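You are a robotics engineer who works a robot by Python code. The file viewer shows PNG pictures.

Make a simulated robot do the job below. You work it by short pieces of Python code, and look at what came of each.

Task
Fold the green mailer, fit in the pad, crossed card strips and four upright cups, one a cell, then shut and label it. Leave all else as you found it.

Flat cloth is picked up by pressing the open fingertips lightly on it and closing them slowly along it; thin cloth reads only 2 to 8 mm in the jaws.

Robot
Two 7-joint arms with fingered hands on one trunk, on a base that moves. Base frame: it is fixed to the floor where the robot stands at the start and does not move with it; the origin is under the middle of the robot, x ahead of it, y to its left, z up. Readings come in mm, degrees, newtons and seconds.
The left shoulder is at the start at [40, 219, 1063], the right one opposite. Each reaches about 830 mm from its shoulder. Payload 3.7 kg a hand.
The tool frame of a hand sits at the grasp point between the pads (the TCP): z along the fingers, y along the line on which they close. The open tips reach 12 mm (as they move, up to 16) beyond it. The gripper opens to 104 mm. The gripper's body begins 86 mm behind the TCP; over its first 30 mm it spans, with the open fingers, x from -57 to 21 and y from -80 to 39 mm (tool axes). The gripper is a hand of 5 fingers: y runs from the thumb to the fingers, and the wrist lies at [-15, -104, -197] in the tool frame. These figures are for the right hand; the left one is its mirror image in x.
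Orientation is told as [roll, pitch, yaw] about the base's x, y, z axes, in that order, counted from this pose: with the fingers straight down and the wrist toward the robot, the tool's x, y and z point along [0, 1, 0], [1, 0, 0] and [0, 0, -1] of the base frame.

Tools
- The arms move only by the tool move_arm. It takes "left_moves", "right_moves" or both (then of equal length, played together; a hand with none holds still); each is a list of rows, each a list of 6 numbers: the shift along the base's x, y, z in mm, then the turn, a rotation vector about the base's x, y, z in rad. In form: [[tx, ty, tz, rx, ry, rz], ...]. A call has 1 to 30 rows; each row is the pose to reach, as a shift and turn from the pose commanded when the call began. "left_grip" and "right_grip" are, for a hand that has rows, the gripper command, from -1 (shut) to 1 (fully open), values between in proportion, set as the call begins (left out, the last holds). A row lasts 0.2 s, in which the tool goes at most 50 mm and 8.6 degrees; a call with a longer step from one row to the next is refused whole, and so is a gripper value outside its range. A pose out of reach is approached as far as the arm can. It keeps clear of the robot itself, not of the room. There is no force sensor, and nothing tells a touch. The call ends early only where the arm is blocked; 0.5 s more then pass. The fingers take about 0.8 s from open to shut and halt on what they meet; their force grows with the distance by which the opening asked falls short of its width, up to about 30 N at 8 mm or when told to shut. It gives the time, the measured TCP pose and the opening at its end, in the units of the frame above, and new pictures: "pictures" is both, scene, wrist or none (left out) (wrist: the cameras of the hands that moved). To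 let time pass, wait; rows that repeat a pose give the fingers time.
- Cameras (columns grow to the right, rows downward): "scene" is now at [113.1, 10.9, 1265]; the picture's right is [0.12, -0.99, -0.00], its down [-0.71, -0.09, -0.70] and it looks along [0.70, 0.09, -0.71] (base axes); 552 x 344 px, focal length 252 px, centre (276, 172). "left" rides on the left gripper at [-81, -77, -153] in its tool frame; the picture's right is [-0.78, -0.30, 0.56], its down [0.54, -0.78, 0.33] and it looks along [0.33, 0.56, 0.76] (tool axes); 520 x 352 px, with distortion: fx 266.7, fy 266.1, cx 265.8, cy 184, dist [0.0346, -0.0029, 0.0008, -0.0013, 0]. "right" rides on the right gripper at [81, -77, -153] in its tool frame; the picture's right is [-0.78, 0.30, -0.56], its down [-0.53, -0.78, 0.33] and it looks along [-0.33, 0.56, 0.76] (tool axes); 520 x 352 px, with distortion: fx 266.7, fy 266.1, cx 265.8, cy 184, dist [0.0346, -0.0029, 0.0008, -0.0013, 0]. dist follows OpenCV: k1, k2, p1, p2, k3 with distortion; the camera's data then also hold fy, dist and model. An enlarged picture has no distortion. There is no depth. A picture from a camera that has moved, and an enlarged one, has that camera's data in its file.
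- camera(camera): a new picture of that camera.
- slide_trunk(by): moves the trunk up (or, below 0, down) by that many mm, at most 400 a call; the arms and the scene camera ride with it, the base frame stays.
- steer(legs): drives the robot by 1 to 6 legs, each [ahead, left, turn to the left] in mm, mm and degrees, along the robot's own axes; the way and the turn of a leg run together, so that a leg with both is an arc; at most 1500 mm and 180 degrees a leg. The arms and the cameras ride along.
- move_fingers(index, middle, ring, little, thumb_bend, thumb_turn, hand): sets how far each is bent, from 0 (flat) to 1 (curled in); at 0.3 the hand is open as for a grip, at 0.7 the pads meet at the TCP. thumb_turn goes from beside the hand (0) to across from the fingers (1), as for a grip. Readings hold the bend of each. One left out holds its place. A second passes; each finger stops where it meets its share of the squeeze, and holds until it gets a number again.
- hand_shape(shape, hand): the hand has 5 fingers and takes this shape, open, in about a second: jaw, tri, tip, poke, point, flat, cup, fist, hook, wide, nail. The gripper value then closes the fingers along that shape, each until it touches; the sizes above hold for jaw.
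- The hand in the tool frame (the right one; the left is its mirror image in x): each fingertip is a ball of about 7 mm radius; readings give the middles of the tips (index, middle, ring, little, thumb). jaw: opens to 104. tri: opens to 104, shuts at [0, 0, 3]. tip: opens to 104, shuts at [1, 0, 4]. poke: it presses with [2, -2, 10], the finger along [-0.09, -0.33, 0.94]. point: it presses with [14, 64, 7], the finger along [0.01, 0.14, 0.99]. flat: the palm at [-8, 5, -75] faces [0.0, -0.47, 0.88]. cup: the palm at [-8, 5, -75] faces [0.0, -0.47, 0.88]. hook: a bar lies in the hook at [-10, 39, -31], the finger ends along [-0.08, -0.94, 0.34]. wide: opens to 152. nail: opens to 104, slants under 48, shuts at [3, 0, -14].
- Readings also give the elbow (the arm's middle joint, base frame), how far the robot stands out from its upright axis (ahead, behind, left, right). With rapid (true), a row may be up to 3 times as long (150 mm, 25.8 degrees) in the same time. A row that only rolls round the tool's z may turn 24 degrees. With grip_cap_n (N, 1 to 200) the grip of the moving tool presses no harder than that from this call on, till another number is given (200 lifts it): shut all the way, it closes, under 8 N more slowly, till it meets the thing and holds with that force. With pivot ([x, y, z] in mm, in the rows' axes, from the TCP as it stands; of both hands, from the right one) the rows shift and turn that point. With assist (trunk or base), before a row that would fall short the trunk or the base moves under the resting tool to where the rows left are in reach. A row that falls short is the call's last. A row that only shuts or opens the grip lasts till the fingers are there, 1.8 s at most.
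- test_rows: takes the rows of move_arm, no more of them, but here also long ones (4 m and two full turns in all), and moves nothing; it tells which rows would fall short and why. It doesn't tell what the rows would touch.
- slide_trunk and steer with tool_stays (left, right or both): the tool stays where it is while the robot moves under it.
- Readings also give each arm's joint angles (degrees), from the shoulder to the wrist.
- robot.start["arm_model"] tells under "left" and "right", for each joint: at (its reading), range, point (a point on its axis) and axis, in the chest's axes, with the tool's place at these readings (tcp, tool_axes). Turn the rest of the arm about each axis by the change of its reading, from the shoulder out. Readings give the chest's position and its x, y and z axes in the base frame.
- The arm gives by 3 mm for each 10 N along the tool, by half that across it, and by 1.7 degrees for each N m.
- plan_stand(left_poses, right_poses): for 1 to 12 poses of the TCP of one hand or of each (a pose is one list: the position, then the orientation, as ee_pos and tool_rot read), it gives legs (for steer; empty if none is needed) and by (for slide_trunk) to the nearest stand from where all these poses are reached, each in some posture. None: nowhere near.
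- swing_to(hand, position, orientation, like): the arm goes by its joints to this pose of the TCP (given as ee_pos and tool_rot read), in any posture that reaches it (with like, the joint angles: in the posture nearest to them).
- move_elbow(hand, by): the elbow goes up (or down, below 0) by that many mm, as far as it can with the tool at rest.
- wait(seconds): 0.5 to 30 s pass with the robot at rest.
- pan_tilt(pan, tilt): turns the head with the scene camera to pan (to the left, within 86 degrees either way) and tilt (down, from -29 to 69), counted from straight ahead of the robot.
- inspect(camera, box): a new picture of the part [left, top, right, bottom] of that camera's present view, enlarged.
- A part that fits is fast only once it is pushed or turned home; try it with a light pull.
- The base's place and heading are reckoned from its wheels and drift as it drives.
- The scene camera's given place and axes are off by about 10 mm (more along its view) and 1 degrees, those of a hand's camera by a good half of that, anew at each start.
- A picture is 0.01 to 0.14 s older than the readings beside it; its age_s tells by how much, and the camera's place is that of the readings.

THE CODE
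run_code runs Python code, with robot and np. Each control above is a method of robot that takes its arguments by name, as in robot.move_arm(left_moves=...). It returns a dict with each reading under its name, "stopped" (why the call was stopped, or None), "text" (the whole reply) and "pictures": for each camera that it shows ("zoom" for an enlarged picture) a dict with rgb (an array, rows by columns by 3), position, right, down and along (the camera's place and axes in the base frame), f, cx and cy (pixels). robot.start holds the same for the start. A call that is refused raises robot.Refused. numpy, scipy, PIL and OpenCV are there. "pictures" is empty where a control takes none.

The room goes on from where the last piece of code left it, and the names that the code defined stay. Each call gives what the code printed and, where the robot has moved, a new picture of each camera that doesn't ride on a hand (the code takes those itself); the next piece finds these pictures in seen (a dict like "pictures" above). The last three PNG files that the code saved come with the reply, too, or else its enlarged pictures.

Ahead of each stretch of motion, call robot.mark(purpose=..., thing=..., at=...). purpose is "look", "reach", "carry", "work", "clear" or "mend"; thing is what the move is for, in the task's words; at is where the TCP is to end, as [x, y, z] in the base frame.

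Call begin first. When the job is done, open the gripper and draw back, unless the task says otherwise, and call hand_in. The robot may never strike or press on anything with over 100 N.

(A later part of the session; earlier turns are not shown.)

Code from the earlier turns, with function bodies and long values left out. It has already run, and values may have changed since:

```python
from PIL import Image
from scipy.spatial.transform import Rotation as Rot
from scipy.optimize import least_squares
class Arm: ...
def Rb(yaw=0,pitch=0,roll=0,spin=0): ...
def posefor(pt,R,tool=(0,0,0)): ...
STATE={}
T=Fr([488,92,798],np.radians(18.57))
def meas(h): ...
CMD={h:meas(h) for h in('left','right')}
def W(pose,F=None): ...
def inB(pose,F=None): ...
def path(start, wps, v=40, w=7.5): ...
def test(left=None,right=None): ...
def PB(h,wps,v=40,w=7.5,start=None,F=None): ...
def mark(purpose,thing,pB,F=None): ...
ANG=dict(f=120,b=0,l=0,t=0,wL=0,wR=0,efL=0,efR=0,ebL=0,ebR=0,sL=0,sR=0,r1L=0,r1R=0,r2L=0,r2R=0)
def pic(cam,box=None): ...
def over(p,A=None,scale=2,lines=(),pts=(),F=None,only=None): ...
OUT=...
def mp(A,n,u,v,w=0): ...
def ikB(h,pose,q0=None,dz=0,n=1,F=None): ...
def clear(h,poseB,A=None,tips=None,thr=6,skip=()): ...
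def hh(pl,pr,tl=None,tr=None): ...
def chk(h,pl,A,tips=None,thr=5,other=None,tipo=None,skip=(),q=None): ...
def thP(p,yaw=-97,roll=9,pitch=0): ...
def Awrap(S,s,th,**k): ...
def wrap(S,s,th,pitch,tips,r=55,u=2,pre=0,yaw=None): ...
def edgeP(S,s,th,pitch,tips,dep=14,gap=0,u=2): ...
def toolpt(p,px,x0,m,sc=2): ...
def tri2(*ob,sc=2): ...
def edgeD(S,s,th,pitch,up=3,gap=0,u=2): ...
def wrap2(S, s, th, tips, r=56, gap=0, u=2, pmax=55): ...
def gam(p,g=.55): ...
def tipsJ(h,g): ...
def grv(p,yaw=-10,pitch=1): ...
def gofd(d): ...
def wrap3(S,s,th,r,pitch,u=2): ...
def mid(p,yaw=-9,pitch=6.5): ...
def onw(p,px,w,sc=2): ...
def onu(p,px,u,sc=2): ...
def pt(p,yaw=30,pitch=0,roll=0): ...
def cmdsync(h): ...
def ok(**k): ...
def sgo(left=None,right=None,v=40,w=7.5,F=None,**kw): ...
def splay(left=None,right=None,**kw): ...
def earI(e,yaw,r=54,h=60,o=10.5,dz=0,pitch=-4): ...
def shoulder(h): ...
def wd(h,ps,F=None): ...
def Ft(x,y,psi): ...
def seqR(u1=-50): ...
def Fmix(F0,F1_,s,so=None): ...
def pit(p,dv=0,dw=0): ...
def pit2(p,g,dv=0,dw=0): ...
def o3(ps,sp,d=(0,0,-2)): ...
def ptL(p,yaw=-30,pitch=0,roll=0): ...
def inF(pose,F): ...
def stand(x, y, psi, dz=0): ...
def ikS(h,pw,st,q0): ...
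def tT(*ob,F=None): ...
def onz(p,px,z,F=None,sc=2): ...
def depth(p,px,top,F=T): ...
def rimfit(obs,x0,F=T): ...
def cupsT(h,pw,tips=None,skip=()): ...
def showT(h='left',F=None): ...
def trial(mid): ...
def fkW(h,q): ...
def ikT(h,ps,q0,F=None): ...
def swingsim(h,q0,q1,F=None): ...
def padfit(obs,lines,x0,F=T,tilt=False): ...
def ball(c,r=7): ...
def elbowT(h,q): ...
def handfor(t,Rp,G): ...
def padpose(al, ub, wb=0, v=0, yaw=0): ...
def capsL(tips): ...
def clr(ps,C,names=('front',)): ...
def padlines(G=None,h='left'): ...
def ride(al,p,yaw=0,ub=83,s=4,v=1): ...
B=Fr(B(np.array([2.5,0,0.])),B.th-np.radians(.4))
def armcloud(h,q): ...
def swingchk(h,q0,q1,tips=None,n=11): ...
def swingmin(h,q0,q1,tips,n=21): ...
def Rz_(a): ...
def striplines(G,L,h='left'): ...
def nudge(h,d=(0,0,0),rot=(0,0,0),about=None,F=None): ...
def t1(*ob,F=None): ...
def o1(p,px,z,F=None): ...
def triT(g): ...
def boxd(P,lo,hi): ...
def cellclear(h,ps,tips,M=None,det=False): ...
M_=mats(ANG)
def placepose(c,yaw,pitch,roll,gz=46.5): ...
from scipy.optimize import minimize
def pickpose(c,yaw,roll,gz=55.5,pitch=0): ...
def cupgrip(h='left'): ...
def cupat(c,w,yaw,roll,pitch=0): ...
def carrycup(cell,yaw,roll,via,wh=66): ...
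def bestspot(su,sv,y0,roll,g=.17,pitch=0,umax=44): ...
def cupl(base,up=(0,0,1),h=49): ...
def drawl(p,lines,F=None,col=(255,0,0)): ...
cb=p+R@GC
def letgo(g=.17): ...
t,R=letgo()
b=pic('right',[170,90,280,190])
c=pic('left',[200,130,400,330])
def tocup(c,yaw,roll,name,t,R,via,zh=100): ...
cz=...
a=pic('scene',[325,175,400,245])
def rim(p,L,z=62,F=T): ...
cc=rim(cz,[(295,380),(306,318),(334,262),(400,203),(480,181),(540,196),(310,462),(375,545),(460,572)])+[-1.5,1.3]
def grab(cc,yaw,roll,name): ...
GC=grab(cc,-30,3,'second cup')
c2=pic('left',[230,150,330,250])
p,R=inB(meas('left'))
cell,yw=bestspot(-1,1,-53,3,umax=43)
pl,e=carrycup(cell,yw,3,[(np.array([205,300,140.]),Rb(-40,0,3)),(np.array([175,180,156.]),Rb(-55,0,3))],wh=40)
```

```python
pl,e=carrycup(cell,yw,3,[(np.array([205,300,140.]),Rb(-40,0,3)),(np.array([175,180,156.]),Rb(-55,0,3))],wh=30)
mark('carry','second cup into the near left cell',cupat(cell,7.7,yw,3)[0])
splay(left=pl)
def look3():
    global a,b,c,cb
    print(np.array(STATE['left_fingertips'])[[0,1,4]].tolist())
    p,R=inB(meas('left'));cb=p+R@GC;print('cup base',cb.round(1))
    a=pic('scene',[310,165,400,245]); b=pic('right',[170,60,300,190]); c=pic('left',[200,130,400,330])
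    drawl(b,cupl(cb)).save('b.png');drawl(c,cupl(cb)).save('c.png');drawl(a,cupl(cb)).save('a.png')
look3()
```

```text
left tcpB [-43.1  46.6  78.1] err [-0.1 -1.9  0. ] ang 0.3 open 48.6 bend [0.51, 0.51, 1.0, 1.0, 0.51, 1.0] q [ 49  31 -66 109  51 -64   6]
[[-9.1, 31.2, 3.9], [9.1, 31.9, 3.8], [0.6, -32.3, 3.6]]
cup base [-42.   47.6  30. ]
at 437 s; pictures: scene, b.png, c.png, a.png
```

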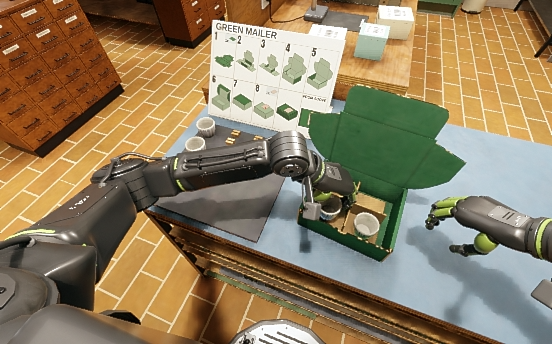

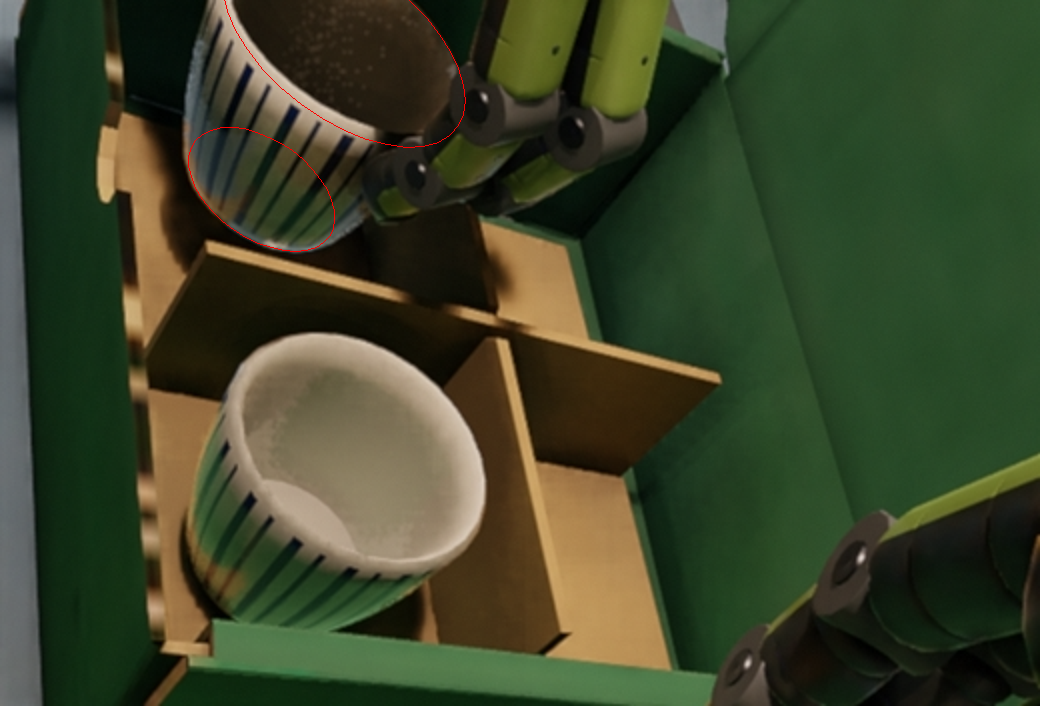

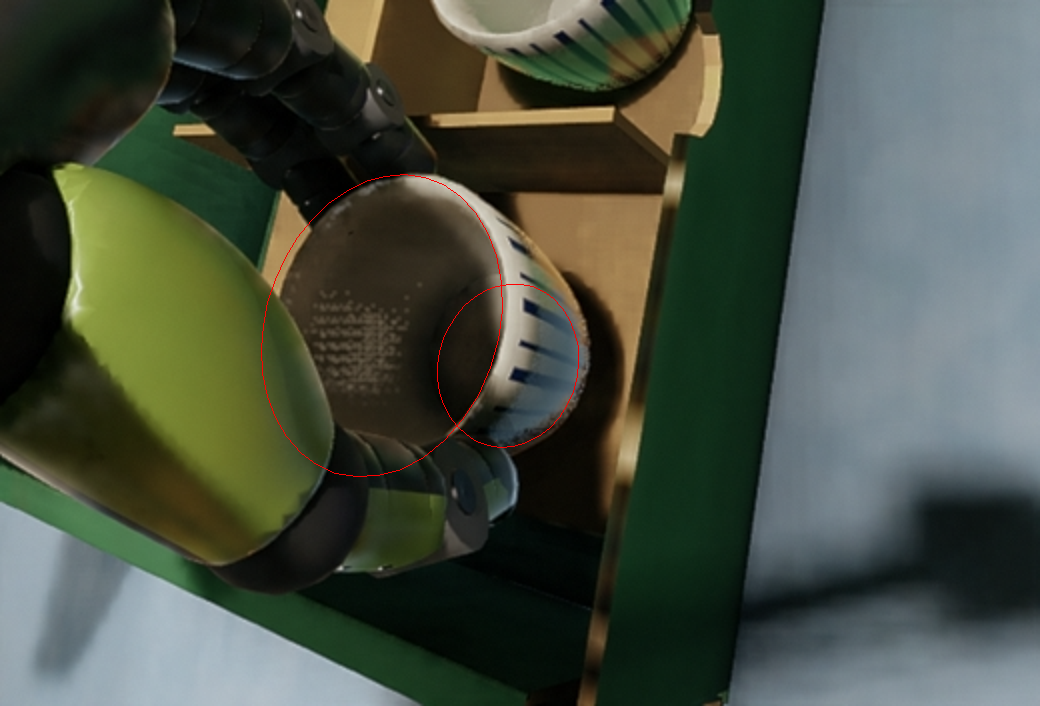

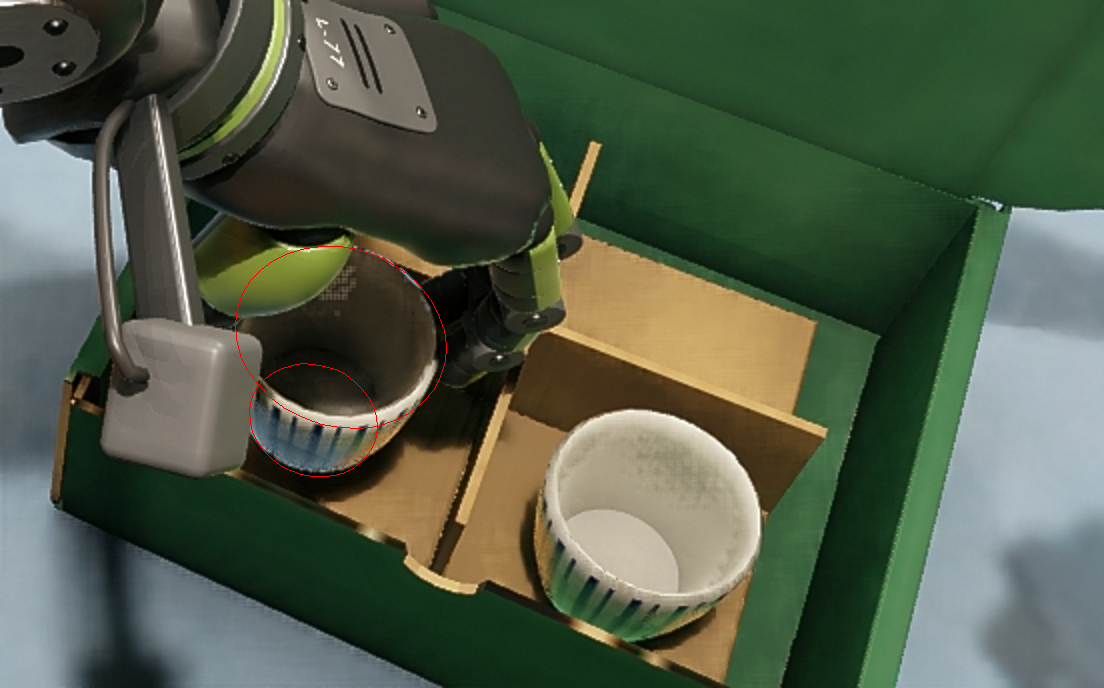

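```python
sgo(left=[cupat((cell[0],cell[1]+1),14,yw,3)+(12,),cupat((cell[0],cell[1]+1),7.0,yw,3)+(4,)])
p,R=inB(meas('left'));cb=p+R@GC;print(cb)
assert cb[2]<10.8
t,R=letgo()
look3()
```

```text
left tcpB [-43.2  48.3  57.3] err [-0.2 -1.1  2.2] ang 0.2 open 48.6 bend [0.51, 0.51, 1.0, 1.0, 0.51, 1.0] q [ 47  31 -66 107  50 -61   4]
[-42.11  49.46   9.22]
left tcpB [-43.1  49.5  56.6] err [ 0.1 -0.2 -0.4] ang 0.2 open 61.7 bend [0.46, 0.47, 0.96, 0.96, 0.46, 1.0] q [ 47  32 -66 107  50 -61   4]
[[-8.8, 37.0, 4.7], [8.2, 37.5, 4.4], [0.1, -38.3, 2.9]]
[[-8.8, 37.0, 4.7], [8.2, 37.5, 4.4], [0.1, -38.3, 2.9]]
cup base [-42.   50.7   8.5]
at 440 s; pictures: scene, b.png, c.png, a.png
```

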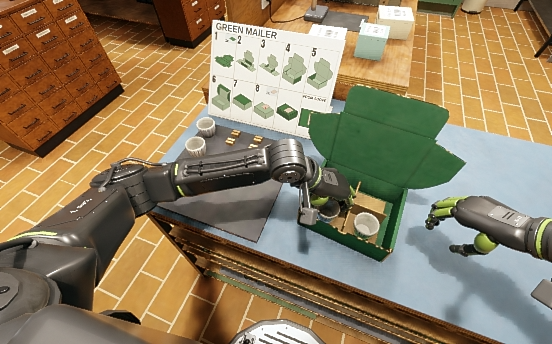

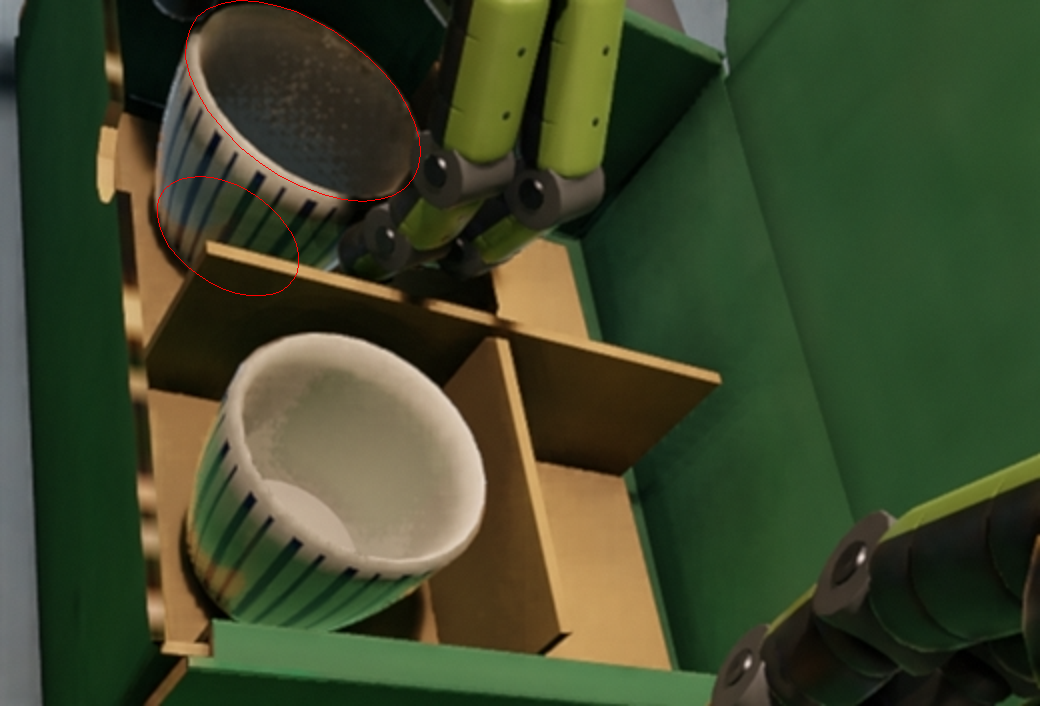

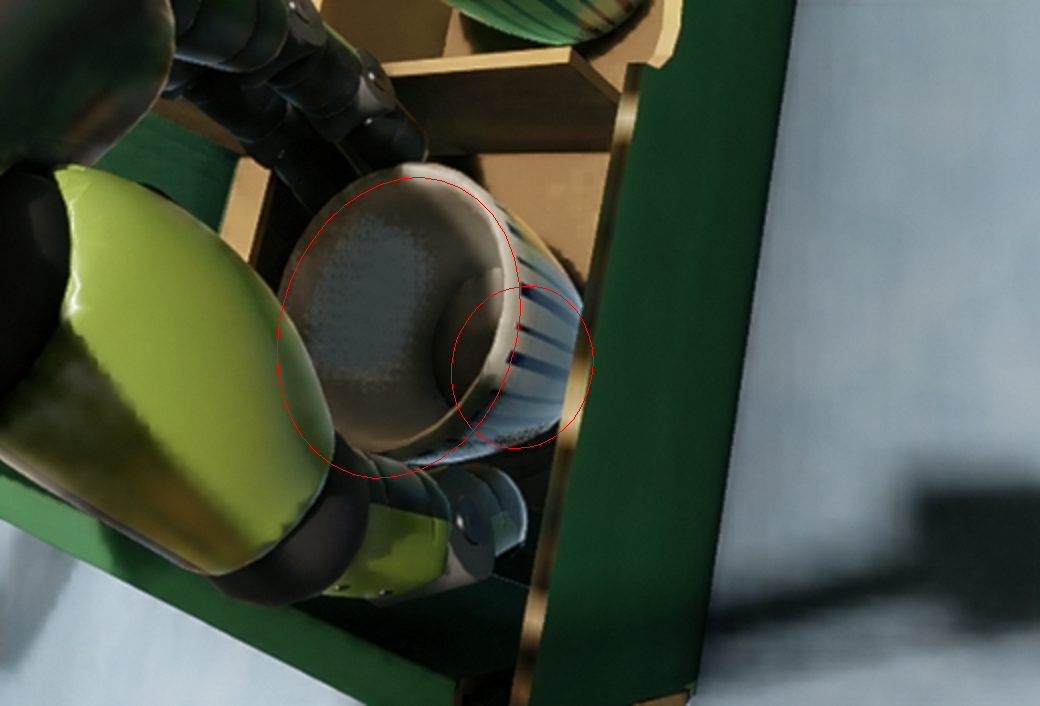

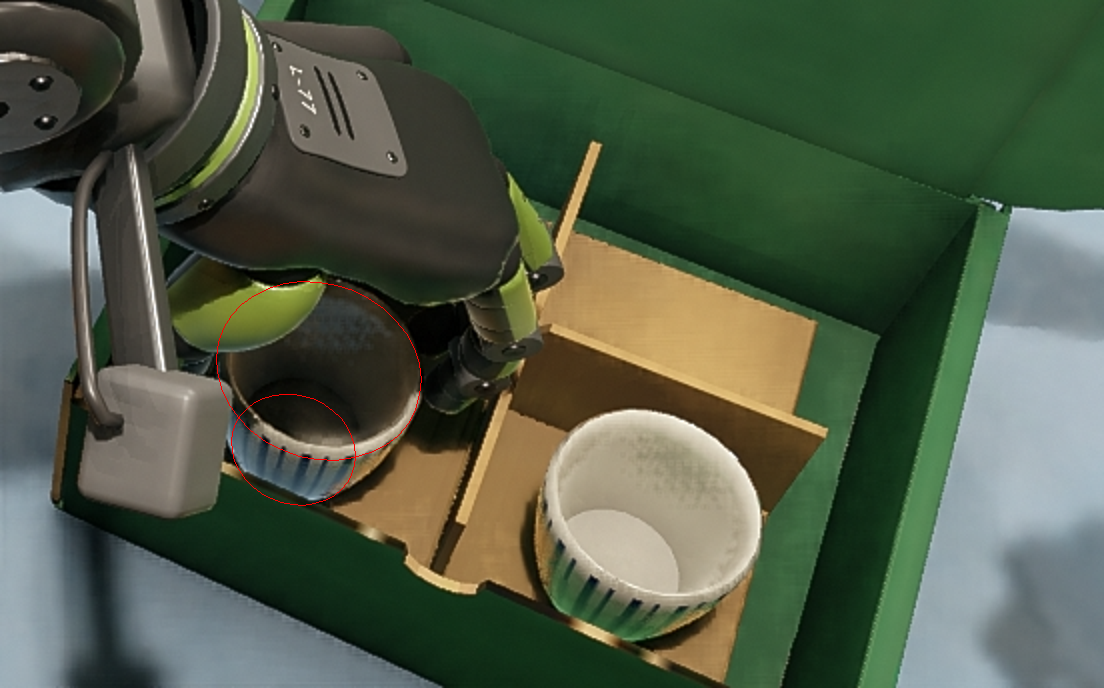

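```python
GC0=GC.copy();qn=np.array(STATE['left_joint angles'])
tg=triT(.15);tg[[0,1,4],2]-=2.5;tg[2:4]=np.array(STATE['left_fingertips'])[2:4];print(np.array(STATE['left_fingertips']))
def pp_(c,yaw,roll,pitch=0,gz=51,dz=0): return posefor([c[0],c[1],gz+dz],Rb(yaw,pitch,roll),[0,0,3.8])
for name,su,sv in(('FL',1,1),('FR',1,-1)):
    for y0,rolls,gz in((48,(0,-5,-10),51.5),(-55,(10,15,20,25),49.5)):
        for ro in rolls:
            def f(x):
                pen=max(0,x[1]-46)+max(0,x[2]-56)+max(0,34-x[1])+max(0,35-x[2])
                return -cellclear('left',pp_((su*x[1]+1,sv*x[2]+1),x[0],ro,0,gz),tg,M_)+pen
            s=minimize(f,[y0,40,48],method='Nelder-Mead',options=dict(initial_simplex=np.array([y0,40,48])+np.vstack([np.zeros(3),np.diag([8,-3,3])]),maxfev=150,xatol=.3,fatol=.05))
            x=s.x;c_=(su*x[1]+1,sv*x[2]+1)
            q=qn
            for yy in np.linspace(-50,x[0],5): q,e=ikB('left',pp_(c_,yy,ro,0,gz),q)
            q2,e2=ikB('left',pp_(c_,x[0],ro,0,gz,90),q)
            print(name,np.round(c_,1),round(x[0]),ro,round(-s.fun,1),{k:(float(v[0]),v[1]) for k,v in cellclear('left',pp_(c_,x[0],ro,0,gz),tg,M_,True).items() if v[0]<7},q.round(),round(e,1),q2.round()[[1,5]],round(e2,1))
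```

```text
[[ -8.8  37.    4.7]
 [  8.2  37.5   4.4]
 [ 25.3  -8.3 -56.5]
 [ 36.3  -8.6 -62.2]
 [  0.1 -38.3   2.9]]
FL [36.9 44.4] 52 0 2.7 {'back': (5.7, 'f0'), 'lid': (2.7, 'cam'), 'rollL': (5.2, 'f1'), 'inL': (3.2, 'f1'), 'long': (2.7, 't4'), 'short': (2.8, 't4')} [  46.   -4.  -58.   76.   -1. -110.   92.] 0.0 [   3. -113.] 0.1
FL [38.6 43.3] 51 -5 2.9 {'back': (5.3, 'f0'), 'lid': (3.0, 'f0'), 'rollL': (4.7, 'f1'), 'inL': (3.0, 'f1'), 'long': (3.1, 't4'), 'short': (2.9, 't4')} [  45.   -1.  -59.   81.   -1. -107.   95.] 0.0 [   5. -113.] 0.0
FL [40.3 42.1] 49 -10 3.0 {'back': (4.6, 'f0'), 'lid': (3.0, 'f0'), 'rollL': (4.1, 'f1'), 'inL': (3.0, 'f1'), 'long': (3.1, 't4'), 'short': (3.0, 't4')} [  43.    2.  -59.   86.   -1. -103.   97.] 0.0 [   5. -113.] 0.0
FL [35.  46.6] -54 10 -1.5 {'lid': (-1.5, 'palm'), 'inL': (5.2, 'th'), 'long': (-1.5, 't4'), 'short': (0.6, 't0')} [ 53.  24. -67.  91.  49. -58.  -5.] 0.1 [ 24. -68.] 0.2
FL [37.5 49.3] -57 15 1.5 {'lid': (1.6, 'f3'), 'inL': (1.7, 'th'), 'long': (1.7, 't4'), 'short': (1.5, 'f0')} [ 53.  24. -69.  93.  46. -56.  -7.] 0.2 [ 25. -67.] 0.2
FL [40.9 51.1] -55 20 2.1 {'lid': (2.2, 'f3'), 'inL': (2.2, 'th'), 'long': (2.1, 'th'), 'short': (2.3, 'f0')} [ 52.  24. -70.  95.  37. -58.  -1.] 0.1 [ 24. -68.] 0.2
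FL [45.  52.2] -54 25 2.3 {'back': (3.4, 't1'), 'lid': (2.3, 'f3'), 'inL': (2.6, 'th'), 'long': (2.4, 'th'), 'short': (2.4, 'f0')} [ 52.  23. -72.  96.  29. -59.   2.] 0.1 [ 24. -69.] 0.2
FR [ 37.  -47.6] 51 0 1.9 {'back': (5.0, 'f0'), 'lid': (2.0, 'f0'), 'wingR': (5.6, 'cam'), 'rollR': (5.9, 'th'), 'inR': (2.1, 'th'), 'long': (2.2, 't4'), 'short': (1.9, 't1')} [  48.  -19.  -59.   60.   -5. -106.   96.] 0.0 [ -21. -113.] 17.9
FR [ 38.5 -48.6] 50 -5 2.5 {'back': (4.9, 'f0'), 'lid': (2.6, 'f0'), 'rollR': (6.7, 'th'), 'inR': (2.6, 'th'), 'long': (2.7, 't4'), 'short': (2.5, 't1')} [  46.  -16.  -60.   66.   -5. -105.   98.] 0.0 [ -21. -113.] 6.5
FR [ 40.2 -49.8] 49 -10 3.0 {'back': (4.7, 'f0'), 'lid': (3.1, 'f0'), 'inR': (3.2, 'th'), 'long': (3.0, 't4'), 'short': (3.1, 't1')} [  44.  -13.  -61.   72.   -6. -102.  100.] 0.0 [ -17. -113.] 0.1
FR [ 34.9 -45.2] -54 10 -1.5 {'lid': (-1.4, 'palm'), 'rollR': (2.1, 'f0'), 'inR': (1.0, 'f0'), 'long': (-1.4, 't4'), 'short': (2.6, 't4')} [ 54.  10. -70.  84.  42. -60.   2.] 0.1 [ 10. -71.] 0.2
FR [ 38.2 -42.9] -55 15 0.7 {'lid': (0.7, 'f3'), 'rollR': (1.8, 'f0'), 'inR': (0.9, 'f0'), 'long': (0.8, 't4'), 'short': (0.7, 't4')} [ 54.  10. -72.  86.  36. -61.   4.] 0.1 [ 10. -71.] 0.2
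FR [ 41.7 -40.6] -50 20 1.0 {'back': (4.6, 'f1'), 'lid': (1.0, 'f3'), 'rollR': (2.5, 'f0'), 'inR': (1.0, 'f0'), 'long': (1.2, 't4'), 'short': (1.0, 't4')} [ 53.   8. -73.  87.  26. -64.  10.] 0.2 [  8. -75.] 0.2
FR [ 44.4 -38.5] -48 25 0.8 {'back': (1.3, 't1'), 'lid': (2.1, 'f3'), 'rollR': (3.0, 'f0'), 'inR': (0.8, 'f0'), 'long': (0.8, 'th'), 'short': (0.9, 't4')} [ 52.   7. -75.  88.  19. -67.  14.] 0.0 [  7. -78.] 0.2
at 440 s; pictures: none, as the robot has not moved
```

```python
cB=np.array([227.5,500.5]);cC=np.array([315,514.])
for cc_,cell_,nm in((cB,(40.2,-49.8),'FR'),(cC,(40.3,42.1),'FL')):
    pl=PB('left',[(t+[0,0,50],R)])
    pl+=path(pl[-1],[W((np.array([190,280,132.]),Rb(-25,0,-3)),T),W(pickpose(cc_,25,-10,100),T)],45,8)
    pl+=path(pl[-1],[W(pickpose(cc_,25,-10,52.5),T)])
    n0=len(pl)
    pl2=path(pl[-1],[W(pickpose(cc_,25,-10,110),T),W((np.array([185,200,156.]),Rb(36,0,-12)),T),W(pp_((cell_[0]-12,cell_[1]+10),47,-12,0,51,92),B),W(pp_(cell_,49,-10,0,51,50),B),W(pp_(cell_,49,-10,0,51,0),B)],45,8)
    print(nm,test(left=pl+pl2)[:400])
    q=chk('left',pl,ANG,triT(.6),4);q=chk('left',pl2,ANG,tg,4,other=[CMD['right']],q=q)
    print(cupsT('left',W(pickpose(cc_,25,-10,52.5),T),triT(.6)))
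```

```text
FR every row is in reach
left fingertips at the last pose, as now bent (base frame): [[723.0, 159.0, 855.0], [709.0, 168.0, 852.0], [662.0, 144.0, 908.0], [652.0, 149.0, 912.0], [676.0, 98.0, 854.0]]
0 [-43.  50.  82.] 0 ['inL-t4 2']  148
left 15 end q [ 32.  66. -43.  91.  46. -49.  56.]
17 [ 40. -49.  91.] 0 ['lid-f0 2'] cam-palm 29 211
18 [ 40. -49.  55.] 0 ['lid-f0 3', 'inR-th 3'] wrist-palm 9 203
left 19 end q [ 60.  -7. -83.  72.  21. -99. 118.]
{'1': 'th 172', 'A': 't4 50', 'B': 'f0 8', 'C': 't0 6'}
FL every row is in reach
left fingertips at the last pose, as now bent (base frame): [[706.0, 249.0, 855.0], [692.0, 259.0, 852.0], [646.0, 234.0, 908.0], [635.0, 239.0, 912.0], [660.0, 189.0, 854.0]]
0 [-43.  50.  82.] 0 ['inL-t4 2']  148
left 15 end q [ 46.  51. -44.  65.  50. -51.  38.]
15 [40. 43. 92.] 0 ['lid-f0 2']  125
16 [40. 43. 55.] 0 ['lid-f0 3', 'rollL-f1 4', 'inL-f1 3']  114
left 17 end q [  53.    7.  -73.   86.   14. -101.  109.]
{'1': 'th 176', 'A': 'th 54', 'B': 't4 4', 'C': 'f0 7'}
at 440 s; pictures: scene
```

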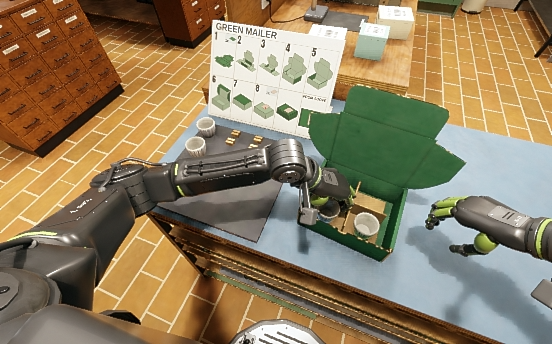

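```python
print(np.round(OUT['wingL'],1).tolist());print(np.round(OUT['tuck'],1).tolist());print(np.round(OUT['lid'],1).tolist())
s=pic('scene',[290,70,480,270]);over(s,ANG).save('a.png')
z=pic('scene',[200,85,330,140])
Image.fromarray(z['rgb']).resize((1104,688),Image.BICUBIC).save('b.png')
```

```text
[[167.0, 96.5], [169.0, 110.0], [178.0, 124.0], [192.0, 137.0], [212.0, 151.0], [237.5, 165.0], [300.0, 165.0], [325.0, 96.5]]
[[333, -92], [333, 92], [390, 92], [401, 86], [405, 75], [405, -75], [401, -86], [390, -92]]
[[165.0, -97.5], [165.0, 97.5], [333.0, 97.5], [333.0, -97.5]]
at 440 s; pictures: a.png, b.png
```

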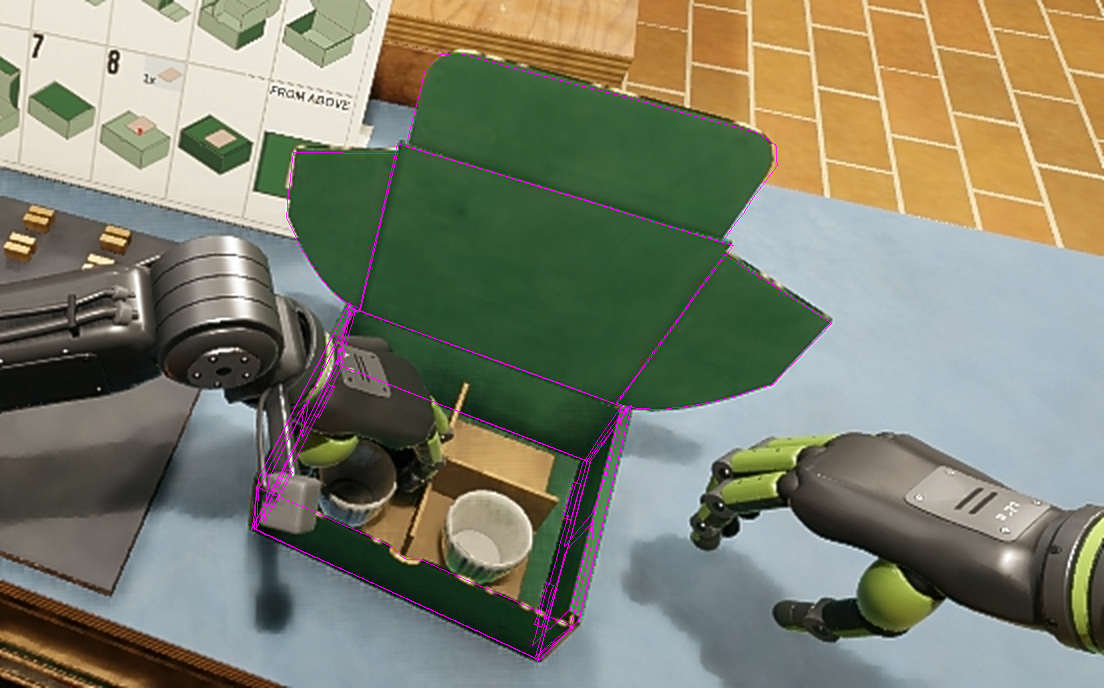

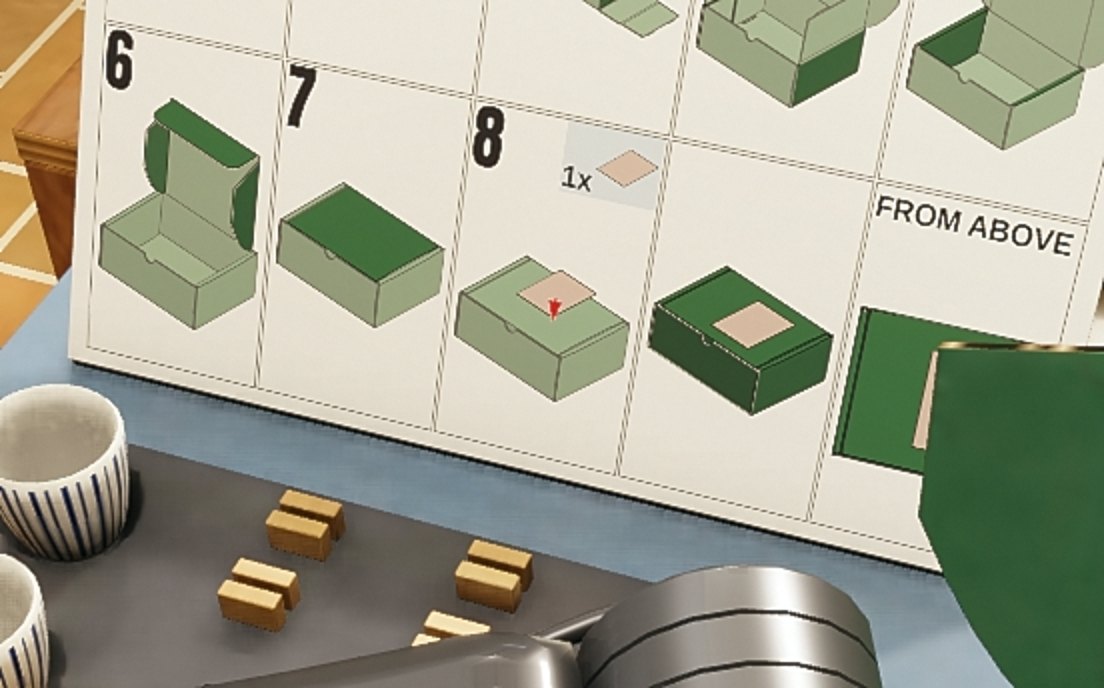

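```python
def Rw(h,psi,gam=15,spin=0):
    # pinch from the side: z toward the middle, y (thumb->fingers) away from the robot
    y=np.array([1.,0,0]);z=np.array([0,1.,0]);x=np.cross(y,z)
    R=Rot.from_euler('z',-psi,degrees=True).as_matrix()@Rot.from_euler('x',-gam,degrees=True).as_matrix()@np.c_[x,y,z]@Rot.from_euler('z',spin,degrees=True).as_matrix()
    if h=='left': R=np.diag([1,-1,1.])@R@np.diag([-1,1,1.])
    return R
def wingpose(h,th,phi,psi,gam=15,hh_=120,s=53,spin=0,out=0,tool=(0,0,3.5)):
    S,sg=('R',-1) if h=='right' else ('L',1)
    A=dict(ANG);A['l']=phi+ (90-ANG['b']);A['w'+S]=th
    return posefor(mp(A,'wing'+S,165+hh_,sg*(96.5+s),-1.25-out),Rw(h,psi,gam,spin),tool)
TRIr=lambda g: triT(g)*[-1,1,1]
for gam in(15,30):
  for h in('right','left'):
    q=np.array(STATE[h+'_joint angles']) if h=='right' else np.array([50,31,-66,107,50,-61,4.])
    for th,phi,psi in((0,2,10),(50,2,35),(100,2,58),(98,25,55),(96,52,52)):
        ps=wingpose(h,th,phi,psi,gam);q,e=ikB(h,ps,q);A=dict(ANG);A.update(l=phi-2,wL=th,wR=th,t=60)
        tp=TRIr(-.95) if h=='right' else triT(-.95)
        print(gam,h,th,phi,ps[0].round(),q.round(),round(e,1),wd(h,ps),clear(h,ps,A,tp,8),hh(wingpose('left',th,phi,psi,gam),wingpose('right',th,phi,psi,gam),triT(-.95),TRIr(-.95)) if h=='right' else '')
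```

```text
15 right 0 2 [  80. -153.  200.] [ 36.  68. -57. 107. 159.   2. -11.] 0.0 396 ['wingR-f0 3', 'wingR-f1 5', 'wingR-t0 -1', 'wingR-t1 -1', 'wingR-t4 -0'] t0-t0 280
15 right 50 2 [  38. -134.  198.] [ 27.  62. -58. 129. 156.  51. -14.] 0.1 299 ['wingR-f0 7', 'wingR-t0 -3', 'wingR-t1 -0', 'wingR-t4 -1'] t4-t4 240
15 right 100 2 [ 24. -90. 198.] [ 27.  35. -62. 128. 143.  91. -25.] 0.0 302 ['wingR-f0 8', 'wingR-t0 -6', 'wingR-t1 -1', 'wingR-t4 -3', 'wingR-th 3'] wrist-wrist 105
15 right 98 25 [-18. -92. 166.] [ 20.  38. -67. 131. 136.  89. -20.] 0.1 291 ['wingR-f0 7', 'wingR-t0 -6', 'wingR-t1 -1', 'wingR-t4 -3', 'wingR-th -0'] wrist-wrist 132
15 right 96 52 [-46. -94. 112.] [ 15.  41. -72. 126. 128.  84. -11.] 0.1 314 ['wingR-f0 7', 'wingR-t0 -7', 'wingR-t1 -1', 'wingR-t4 -3', 'wingR-th -0'] th-th 146
15 left 0 2 [ 80. 153. 200.] [ 34.  39. -36.  89.  99. -31.  30.] 0.2 463 ['wingL-f0 3', 'wingL-f1 5', 'wingL-t0 -1', 'wingL-t1 -1', 'wingL-t4 -0'] 
15 left 50 2 [ 38. 134. 198.] [ 10.  24. -19. 117.  21. -38.  88.] 0.1 354 ['wingL-f0 7', 'wingL-t0 -3', 'wingL-t1 -0', 'wingL-t4 -1'] 
15 left 100 2 [ 24.  90. 198.] [ -3.  -9. -21. 122. -28. -46.  95.] 0.1 332 ['wingL-f0 8', 'wingL-t0 -6', 'wingL-t1 -1', 'wingL-t4 -3', 'wingL-th 3'] 
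15 left 98 25 [-18.  92. 166.] [-12.  -4. -21. 126. -26. -39.  97.] 0.1 316 ['wingL-f0 7', 'wingL-t0 -6', 'wingL-t1 -1', 'wingL-t4 -3', 'wingL-th -0'] 
15 left 96 52 [-46.  94. 112.] [-19.   1. -19. 121. -25. -26. 100.] 0.1 334 ['wingL-f0 7', 'wingL-t0 -7', 'wingL-t1 -1', 'wingL-t4 -3', 'wingL-th -0'] 
30 right 0 2 [  80. -152.  200.] [ 52.  70. -69. 112.  41. -18. 105.] 0.0 376 ['wingR-f0 3', 'wingR-f1 5', 'wingR-t0 -1', 'wingR-t1 -1', 'wingR-t4 -0'] t0-t0 276
30 right 50 2 [  38. -134.  199.] [ 30.  59. -50. 133.   1. -62. 139.] 0.0 282 ['wingR-f0 6', 'wingR-t0 -3', 'wingR-t1 0', 'wingR-t4 -1'] th-th 238
30 right 100 2 [ 24. -90. 199.] [  33.   31.  -58.  131.  -21. -102.  140.] 0.0 291 ['wingR-f0 6', 'wingR-t0 -7', 'wingR-t1 -0', 'wingR-t4 -3', 'wingR-th 2'] wrist-wrist 88
30 right 98 25 [-17. -92. 167.] [  26.   35.  -63.  135.  -27. -100.  144.] 0.1 271 ['wingR-f0 5', 'wingR-t0 -8', 'wingR-t1 0', 'wingR-t4 -3', 'wingR-th -1'] cam-cam 113
30 right 96 52 [-46. -94. 113.] [ 19.  39. -69. 132. -35. -92. 151.] 0.1 285 ['tuck-th 6', 'wingR-f0 4', 'wingR-t0 -8', 'wingR-t1 0', 'wingR-t4 -3', 'wingR-th 1'] cam-cam 130
30 left 0 2 [ 80. 152. 200.] [ 39.  40. -37.  94.  75. -41.  48.] 0.0 445 ['wingL-f0 3', 'wingL-f1 5', 'wingL-t0 -1', 'wingL-t1 -1', 'wingL-t4 -0'] 
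30 left 50 2 [ 38. 134. 199.] [ 22.  32. -30. 120.  18. -56.  96.] 0.1 339 ['wingL-f0 6', 'wingL-t0 -3', 'wingL-t1 0', 'wingL-t4 -1'] 
30 left 100 2 [ 24.  90. 199.] [ 18.  10. -38. 124. -23. -79. 109.] 0.0 323 ['wingL-f0 6', 'wingL-t0 -7', 'wingL-t1 -0', 'wingL-t4 -3', 'wingL-th 2'] 
30 left 98 25 [-17.  92. 167.] [  9.  16. -40. 129. -24. -74. 112.] 0.1 299 ['wingL-f0 5', 'wingL-t0 -8', 'wingL-t1 0', 'wingL-t4 -3', 'wingL-th -1'] 
30 left 96 52 [-46.  94. 113.] [ -0.  22. -41. 127. -28. -62. 118.] 0.1 308 ['tuck-th 6', 'wingL-f0 4', 'wingL-t0 -8', 'wingL-t1 0', 'wingL-t4 -3', 'wingL-th 1']
at 440 s; pictures: none, as the robot has not moved
```

```python
pw,Rr_=wingpose('right',0,2,10,30);waitR=(pw-Rr_[:,2]*105+[0,0,-20],Rr_)
print(waitR[0].round())
plR=PB('right',[waitR],35,7)
q=chk('right',plR,ANG,None,20);print(test(right=plR)[:200])
print(hh(pp_((40.2,-49.8),49,-10),waitR,tg,TRIr(.2)),hh(pp_((30,-40),47,-12,0,51,90),waitR,tg,TRIr(.2)))
for yw_ in(-35,-25,-15,50,60):
    ps=pickpose(cB,yw_,-10,52.5);print(yw_,ikT('left',ps,[40,61,-50,90,72,-48,-11])[0].round(),cupsT('left',W(ps,T),triT(.55)))
z=pic('scene',[175,108,235,168]);Image.fromarray(z['rgb']).resize((1104,688),Image.BICUBIC).save('b.png')
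```

```text
[  64. -242.  233.]
right 13 end q [ 82.  85. -99. 111. 107.  -9.  46.]
every row is in reach
right fingertips at the last pose, as now bent (base frame): [[782.0, -45.0, 1038.0], [781.0, -53.0, 1023.0], [783.0, -65.0, 1011.0], [784.0, -83.0, 1005.0], [728.0, -49.0, 1033.
cam-t4 51 cam-t4 102
-35 [ 46.  57. -45.  57. 103. -64. -50.] {'1': 't0 152', 'A': 't0 29', 'B': 'f0 7', 'C': 'f1 16'}
-25 [ 42.  61. -44.  65. 100. -56. -36.] {'1': 't0 158', 'A': 't0 37', 'B': 'f0 7', 'C': 'f1 9'}
-15 [ 38.  64. -44.  72.  94. -48. -21.] {'1': 't0 166', 'A': 't0 46', 'B': 'f0 7', 'C': 'f1 5'}
50 [ 29.  58. -37.  94.  28. -71.  82.] {'1': 'th 151', 'A': 'th 29', 'B': 'f0 7', 'C': 't0 19'}
60 [ 30.  54. -36.  94.  24. -79.  90.] {'1': 'th 144', 'A': 'th 20', 'B': 'f0 7', 'C': 't0 27'}
at 440 s; pictures: scene, b.png
```

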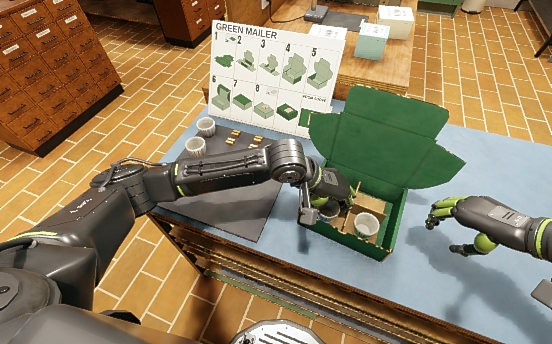

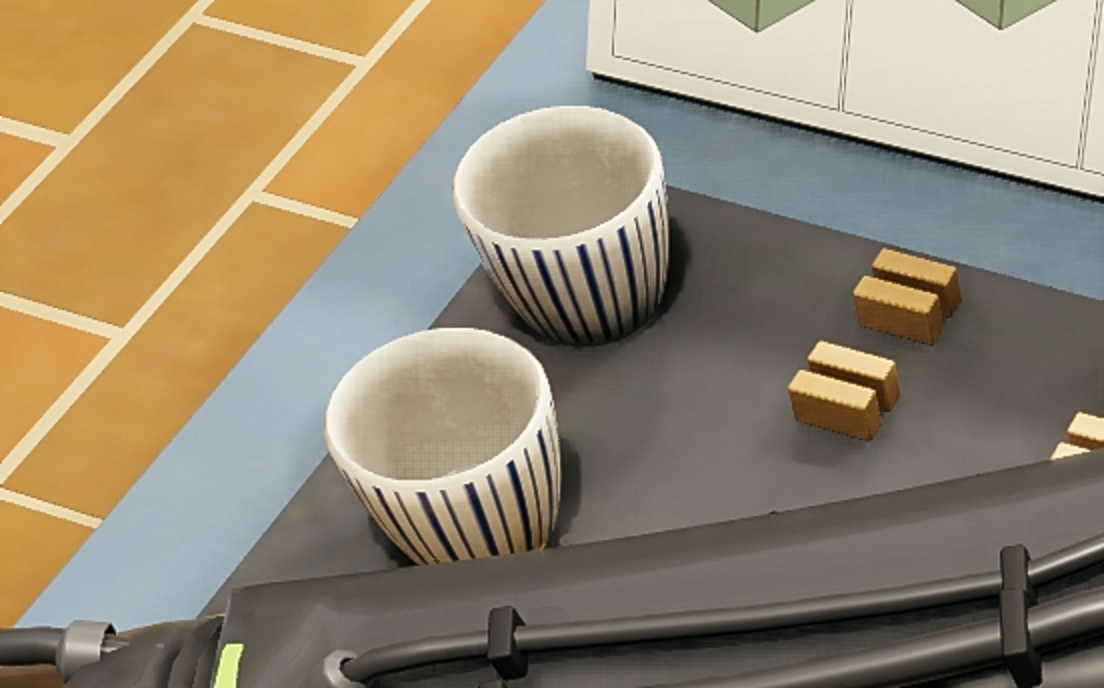

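```python
waitR=(np.array([58,-245,210.]),Rw('right',12,38))
plR=PB('right',[waitR],30,6);q=chk('right',plR,ANG,None,20)
splay(left=PB('left',[(t+[0,0,8],R,8),(t+[0,0,50],R,30)]))
hov=pickpose(cB,48,-10,100);mark('reach','third cup',hov[0],T)
pl=path(CMD['left'],[W((t+[0,55,75],Rb(-40,0,2)),B),W((np.array([195,300,135.]),Rb(0,0,-4)),T),W(hov,T)+(30,)],42,7.8)
chk('left',pl,ANG,triT(.6),8)
splay(left=pl,right=plR,lg=.58);showT()
cz=pic('left',[245,165,375,295])
Image.fromarray(cz['rgb']).resize((1040,704),Image.BICUBIC).save('c.png')
a=pic('scene',[310,165,400,245]);Image.fromarray(a['rgb']).resize((1104,688),Image.BICUBIC).save('a.png')
b=pic('right');Image.fromarray(b['rgb']).resize((1040,704),Image.BICUBIC).save('b.png')
```

```text
right 14 end q [ 77.  85. -93. 114.  68. -15.  80.]
left tcpB [-42.7  48.5 108.1] err [ 0.5 -1.3  1.1] ang 0.2 open 61.7 bend [0.46, 0.47, 0.95, 0.96, 0.46, 1.0] q [ 52  32 -64 111  54 -68   7]
left 15 end q [ 34.  63. -38.  98.  34. -74.  80.]
left tcpB [-17.  475.1 101.4] err [ 1.3 -1.2 -0.1] ang 0.1 open 82.8 bend [0.38, 0.38, 0.95, 0.96, 0.38, 0.99] q [ 35  63 -38  99  34 -74  80]
right tcpB [  59.9 -244.1  209.3] err [ 1.9  0.9 -0.7] ang 0.3 open 39.1 bend [0.55, 0.55, 0.55, 0.55, 0.54, 1.0] q [ 75  85 -91 114  70 -16  78]
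left tcp [227.5 499.5 105.8] err [ 1.1 -1.4 -0.1] open 82.8 tips [[267.6, 528.7, 102.8], [253.6, 540.3, 100.8], [197.5, 516.9, 155.7], [187.2, 524.1, 160.8], [195.6, 462.6, 103.4]]
at 445 s; pictures: scene, c.png, a.png, b.png
```

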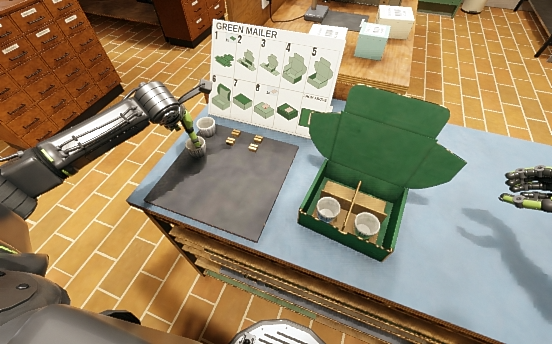

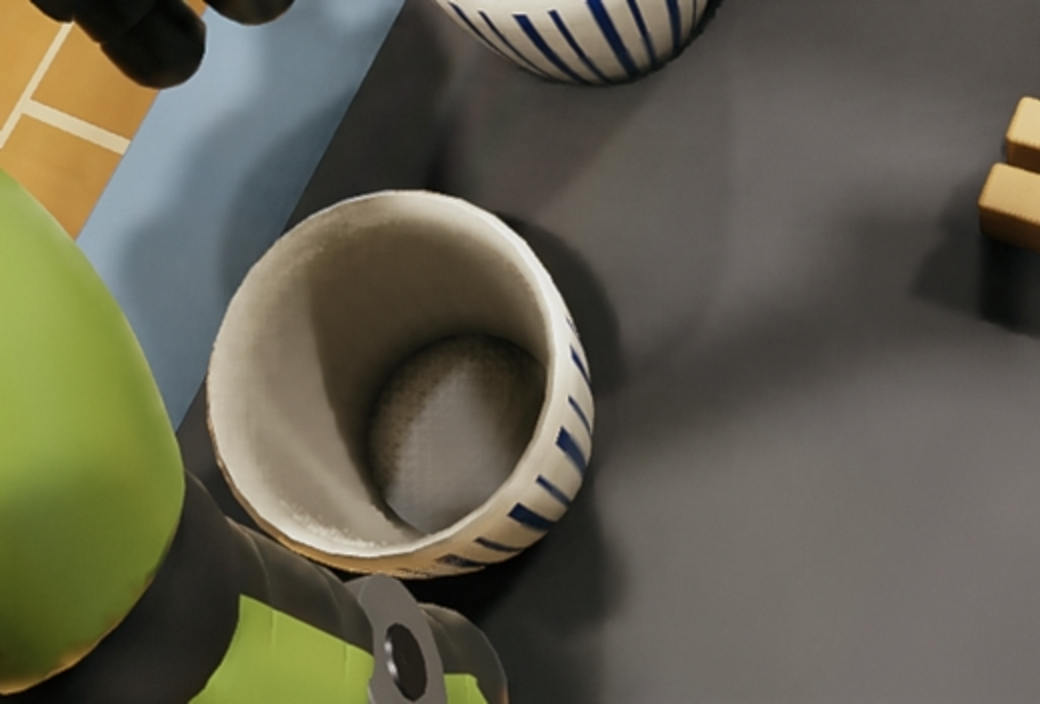

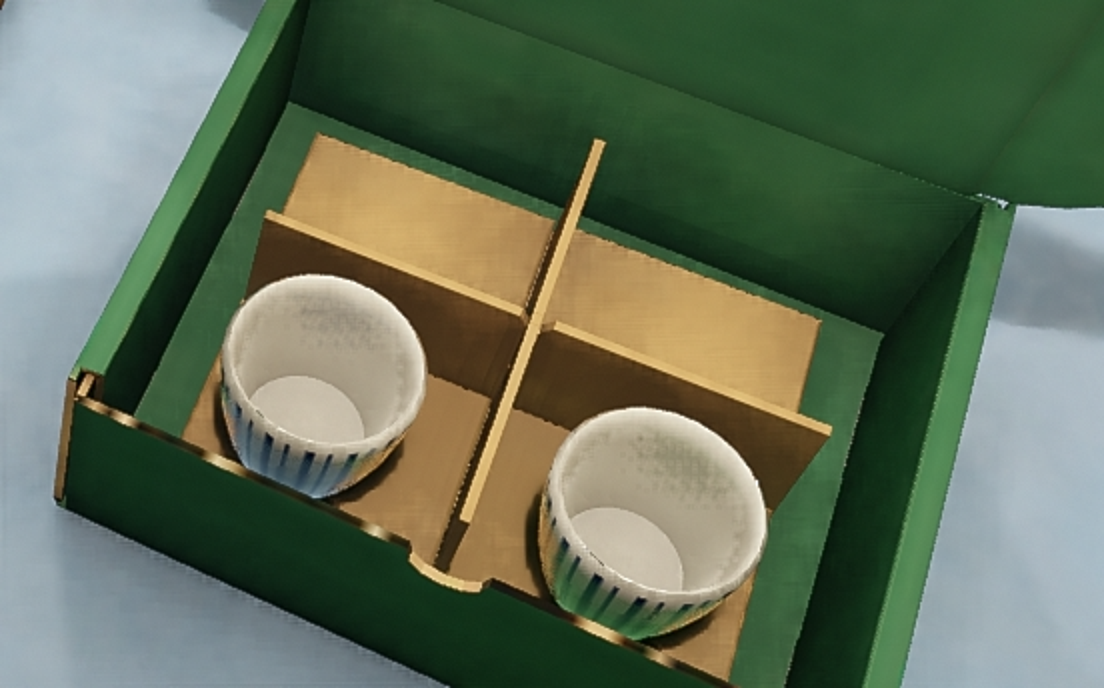

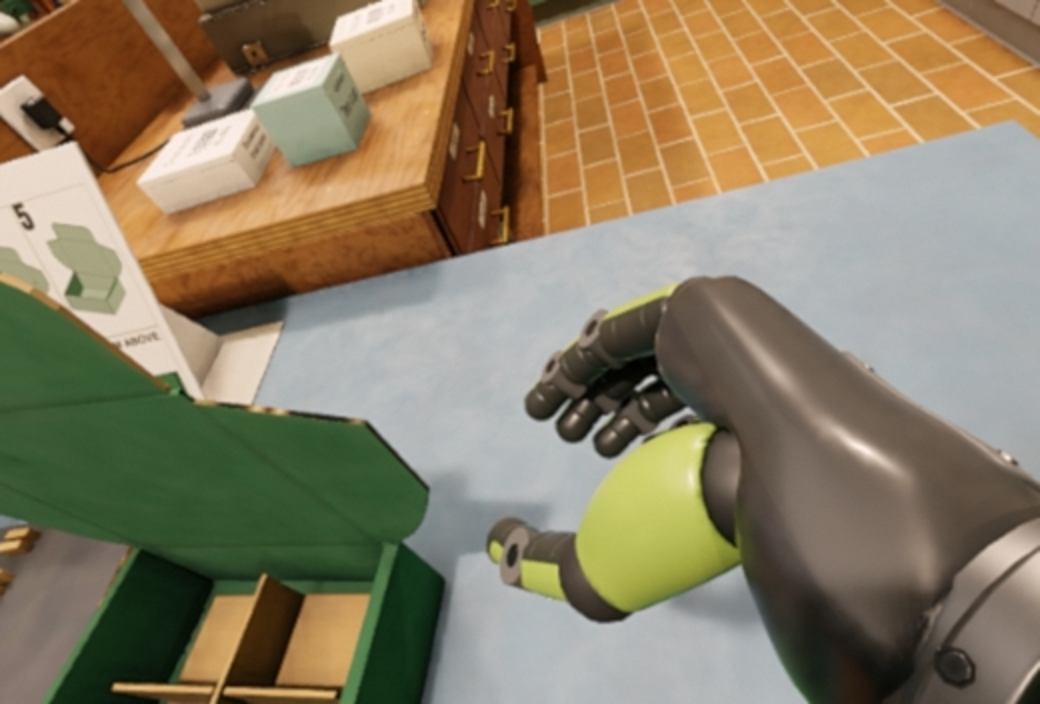

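```python
cc=rim(cz,[(206,390),(216,335),(250,268),(315,212),(400,190),(460,199),(520,236),(222,470),(280,540)])+[-1.2,-.5]
GC=grab(cc,48,-10,'third cup');print(GC)
c2=pic('left',[230,150,330,250]);p,R=inB(meas('left'));drawl(c2,cupl(p+R@GC)).save('c.png')
```

```text
rim [228.6 502.9  28.6] 0.2
left tcpB [-17.6 476.3  51.5] err [ 1.1 -1.9 -2.5] ang 0.1 open 82.8 bend [0.38, 0.38, 0.95, 0.96, 0.38, 0.99] q [ 31  60 -41  94  30 -68  82]
left tcp [227.1 500.7  55.9] err [ 0.8 -2.1 -2.5] open 82.8 tips [[267.2, 529.9, 52.8], [253.1, 541.5, 50.8], [197.1, 518.2, 105.8], [186.8, 525.4, 110.9], [195.2, 463.8, 53.6]]
left tcpB [-17.8 476.2  51.5] err [ 0.8 -2.  -2.5] ang 0.1 open 48.6 bend [0.51, 0.52, 0.99, 1.0, 0.51, 1.0] q [ 31  60 -41  94  30 -68  82]
left tcp [226.8 500.6  55.9] err [ 0.6 -2.1 -2.5] open 48.6 tips [[254.2, 517.0, 53.7], [242.2, 528.7, 50.5], [196.3, 519.1, 111.3], [187.6, 527.2, 116.0], [205.6, 475.9, 52.6]]
[[-8.9, 30.5, 3.8], [8.2, 31.1, 4.1], [-0.2, -32.6, 3.4]]
cup base [226.5 500.4  13.5] r 32.3
[ 7.38 -0.34 41.75]
at 448 s; pictures: scene, c.png
```

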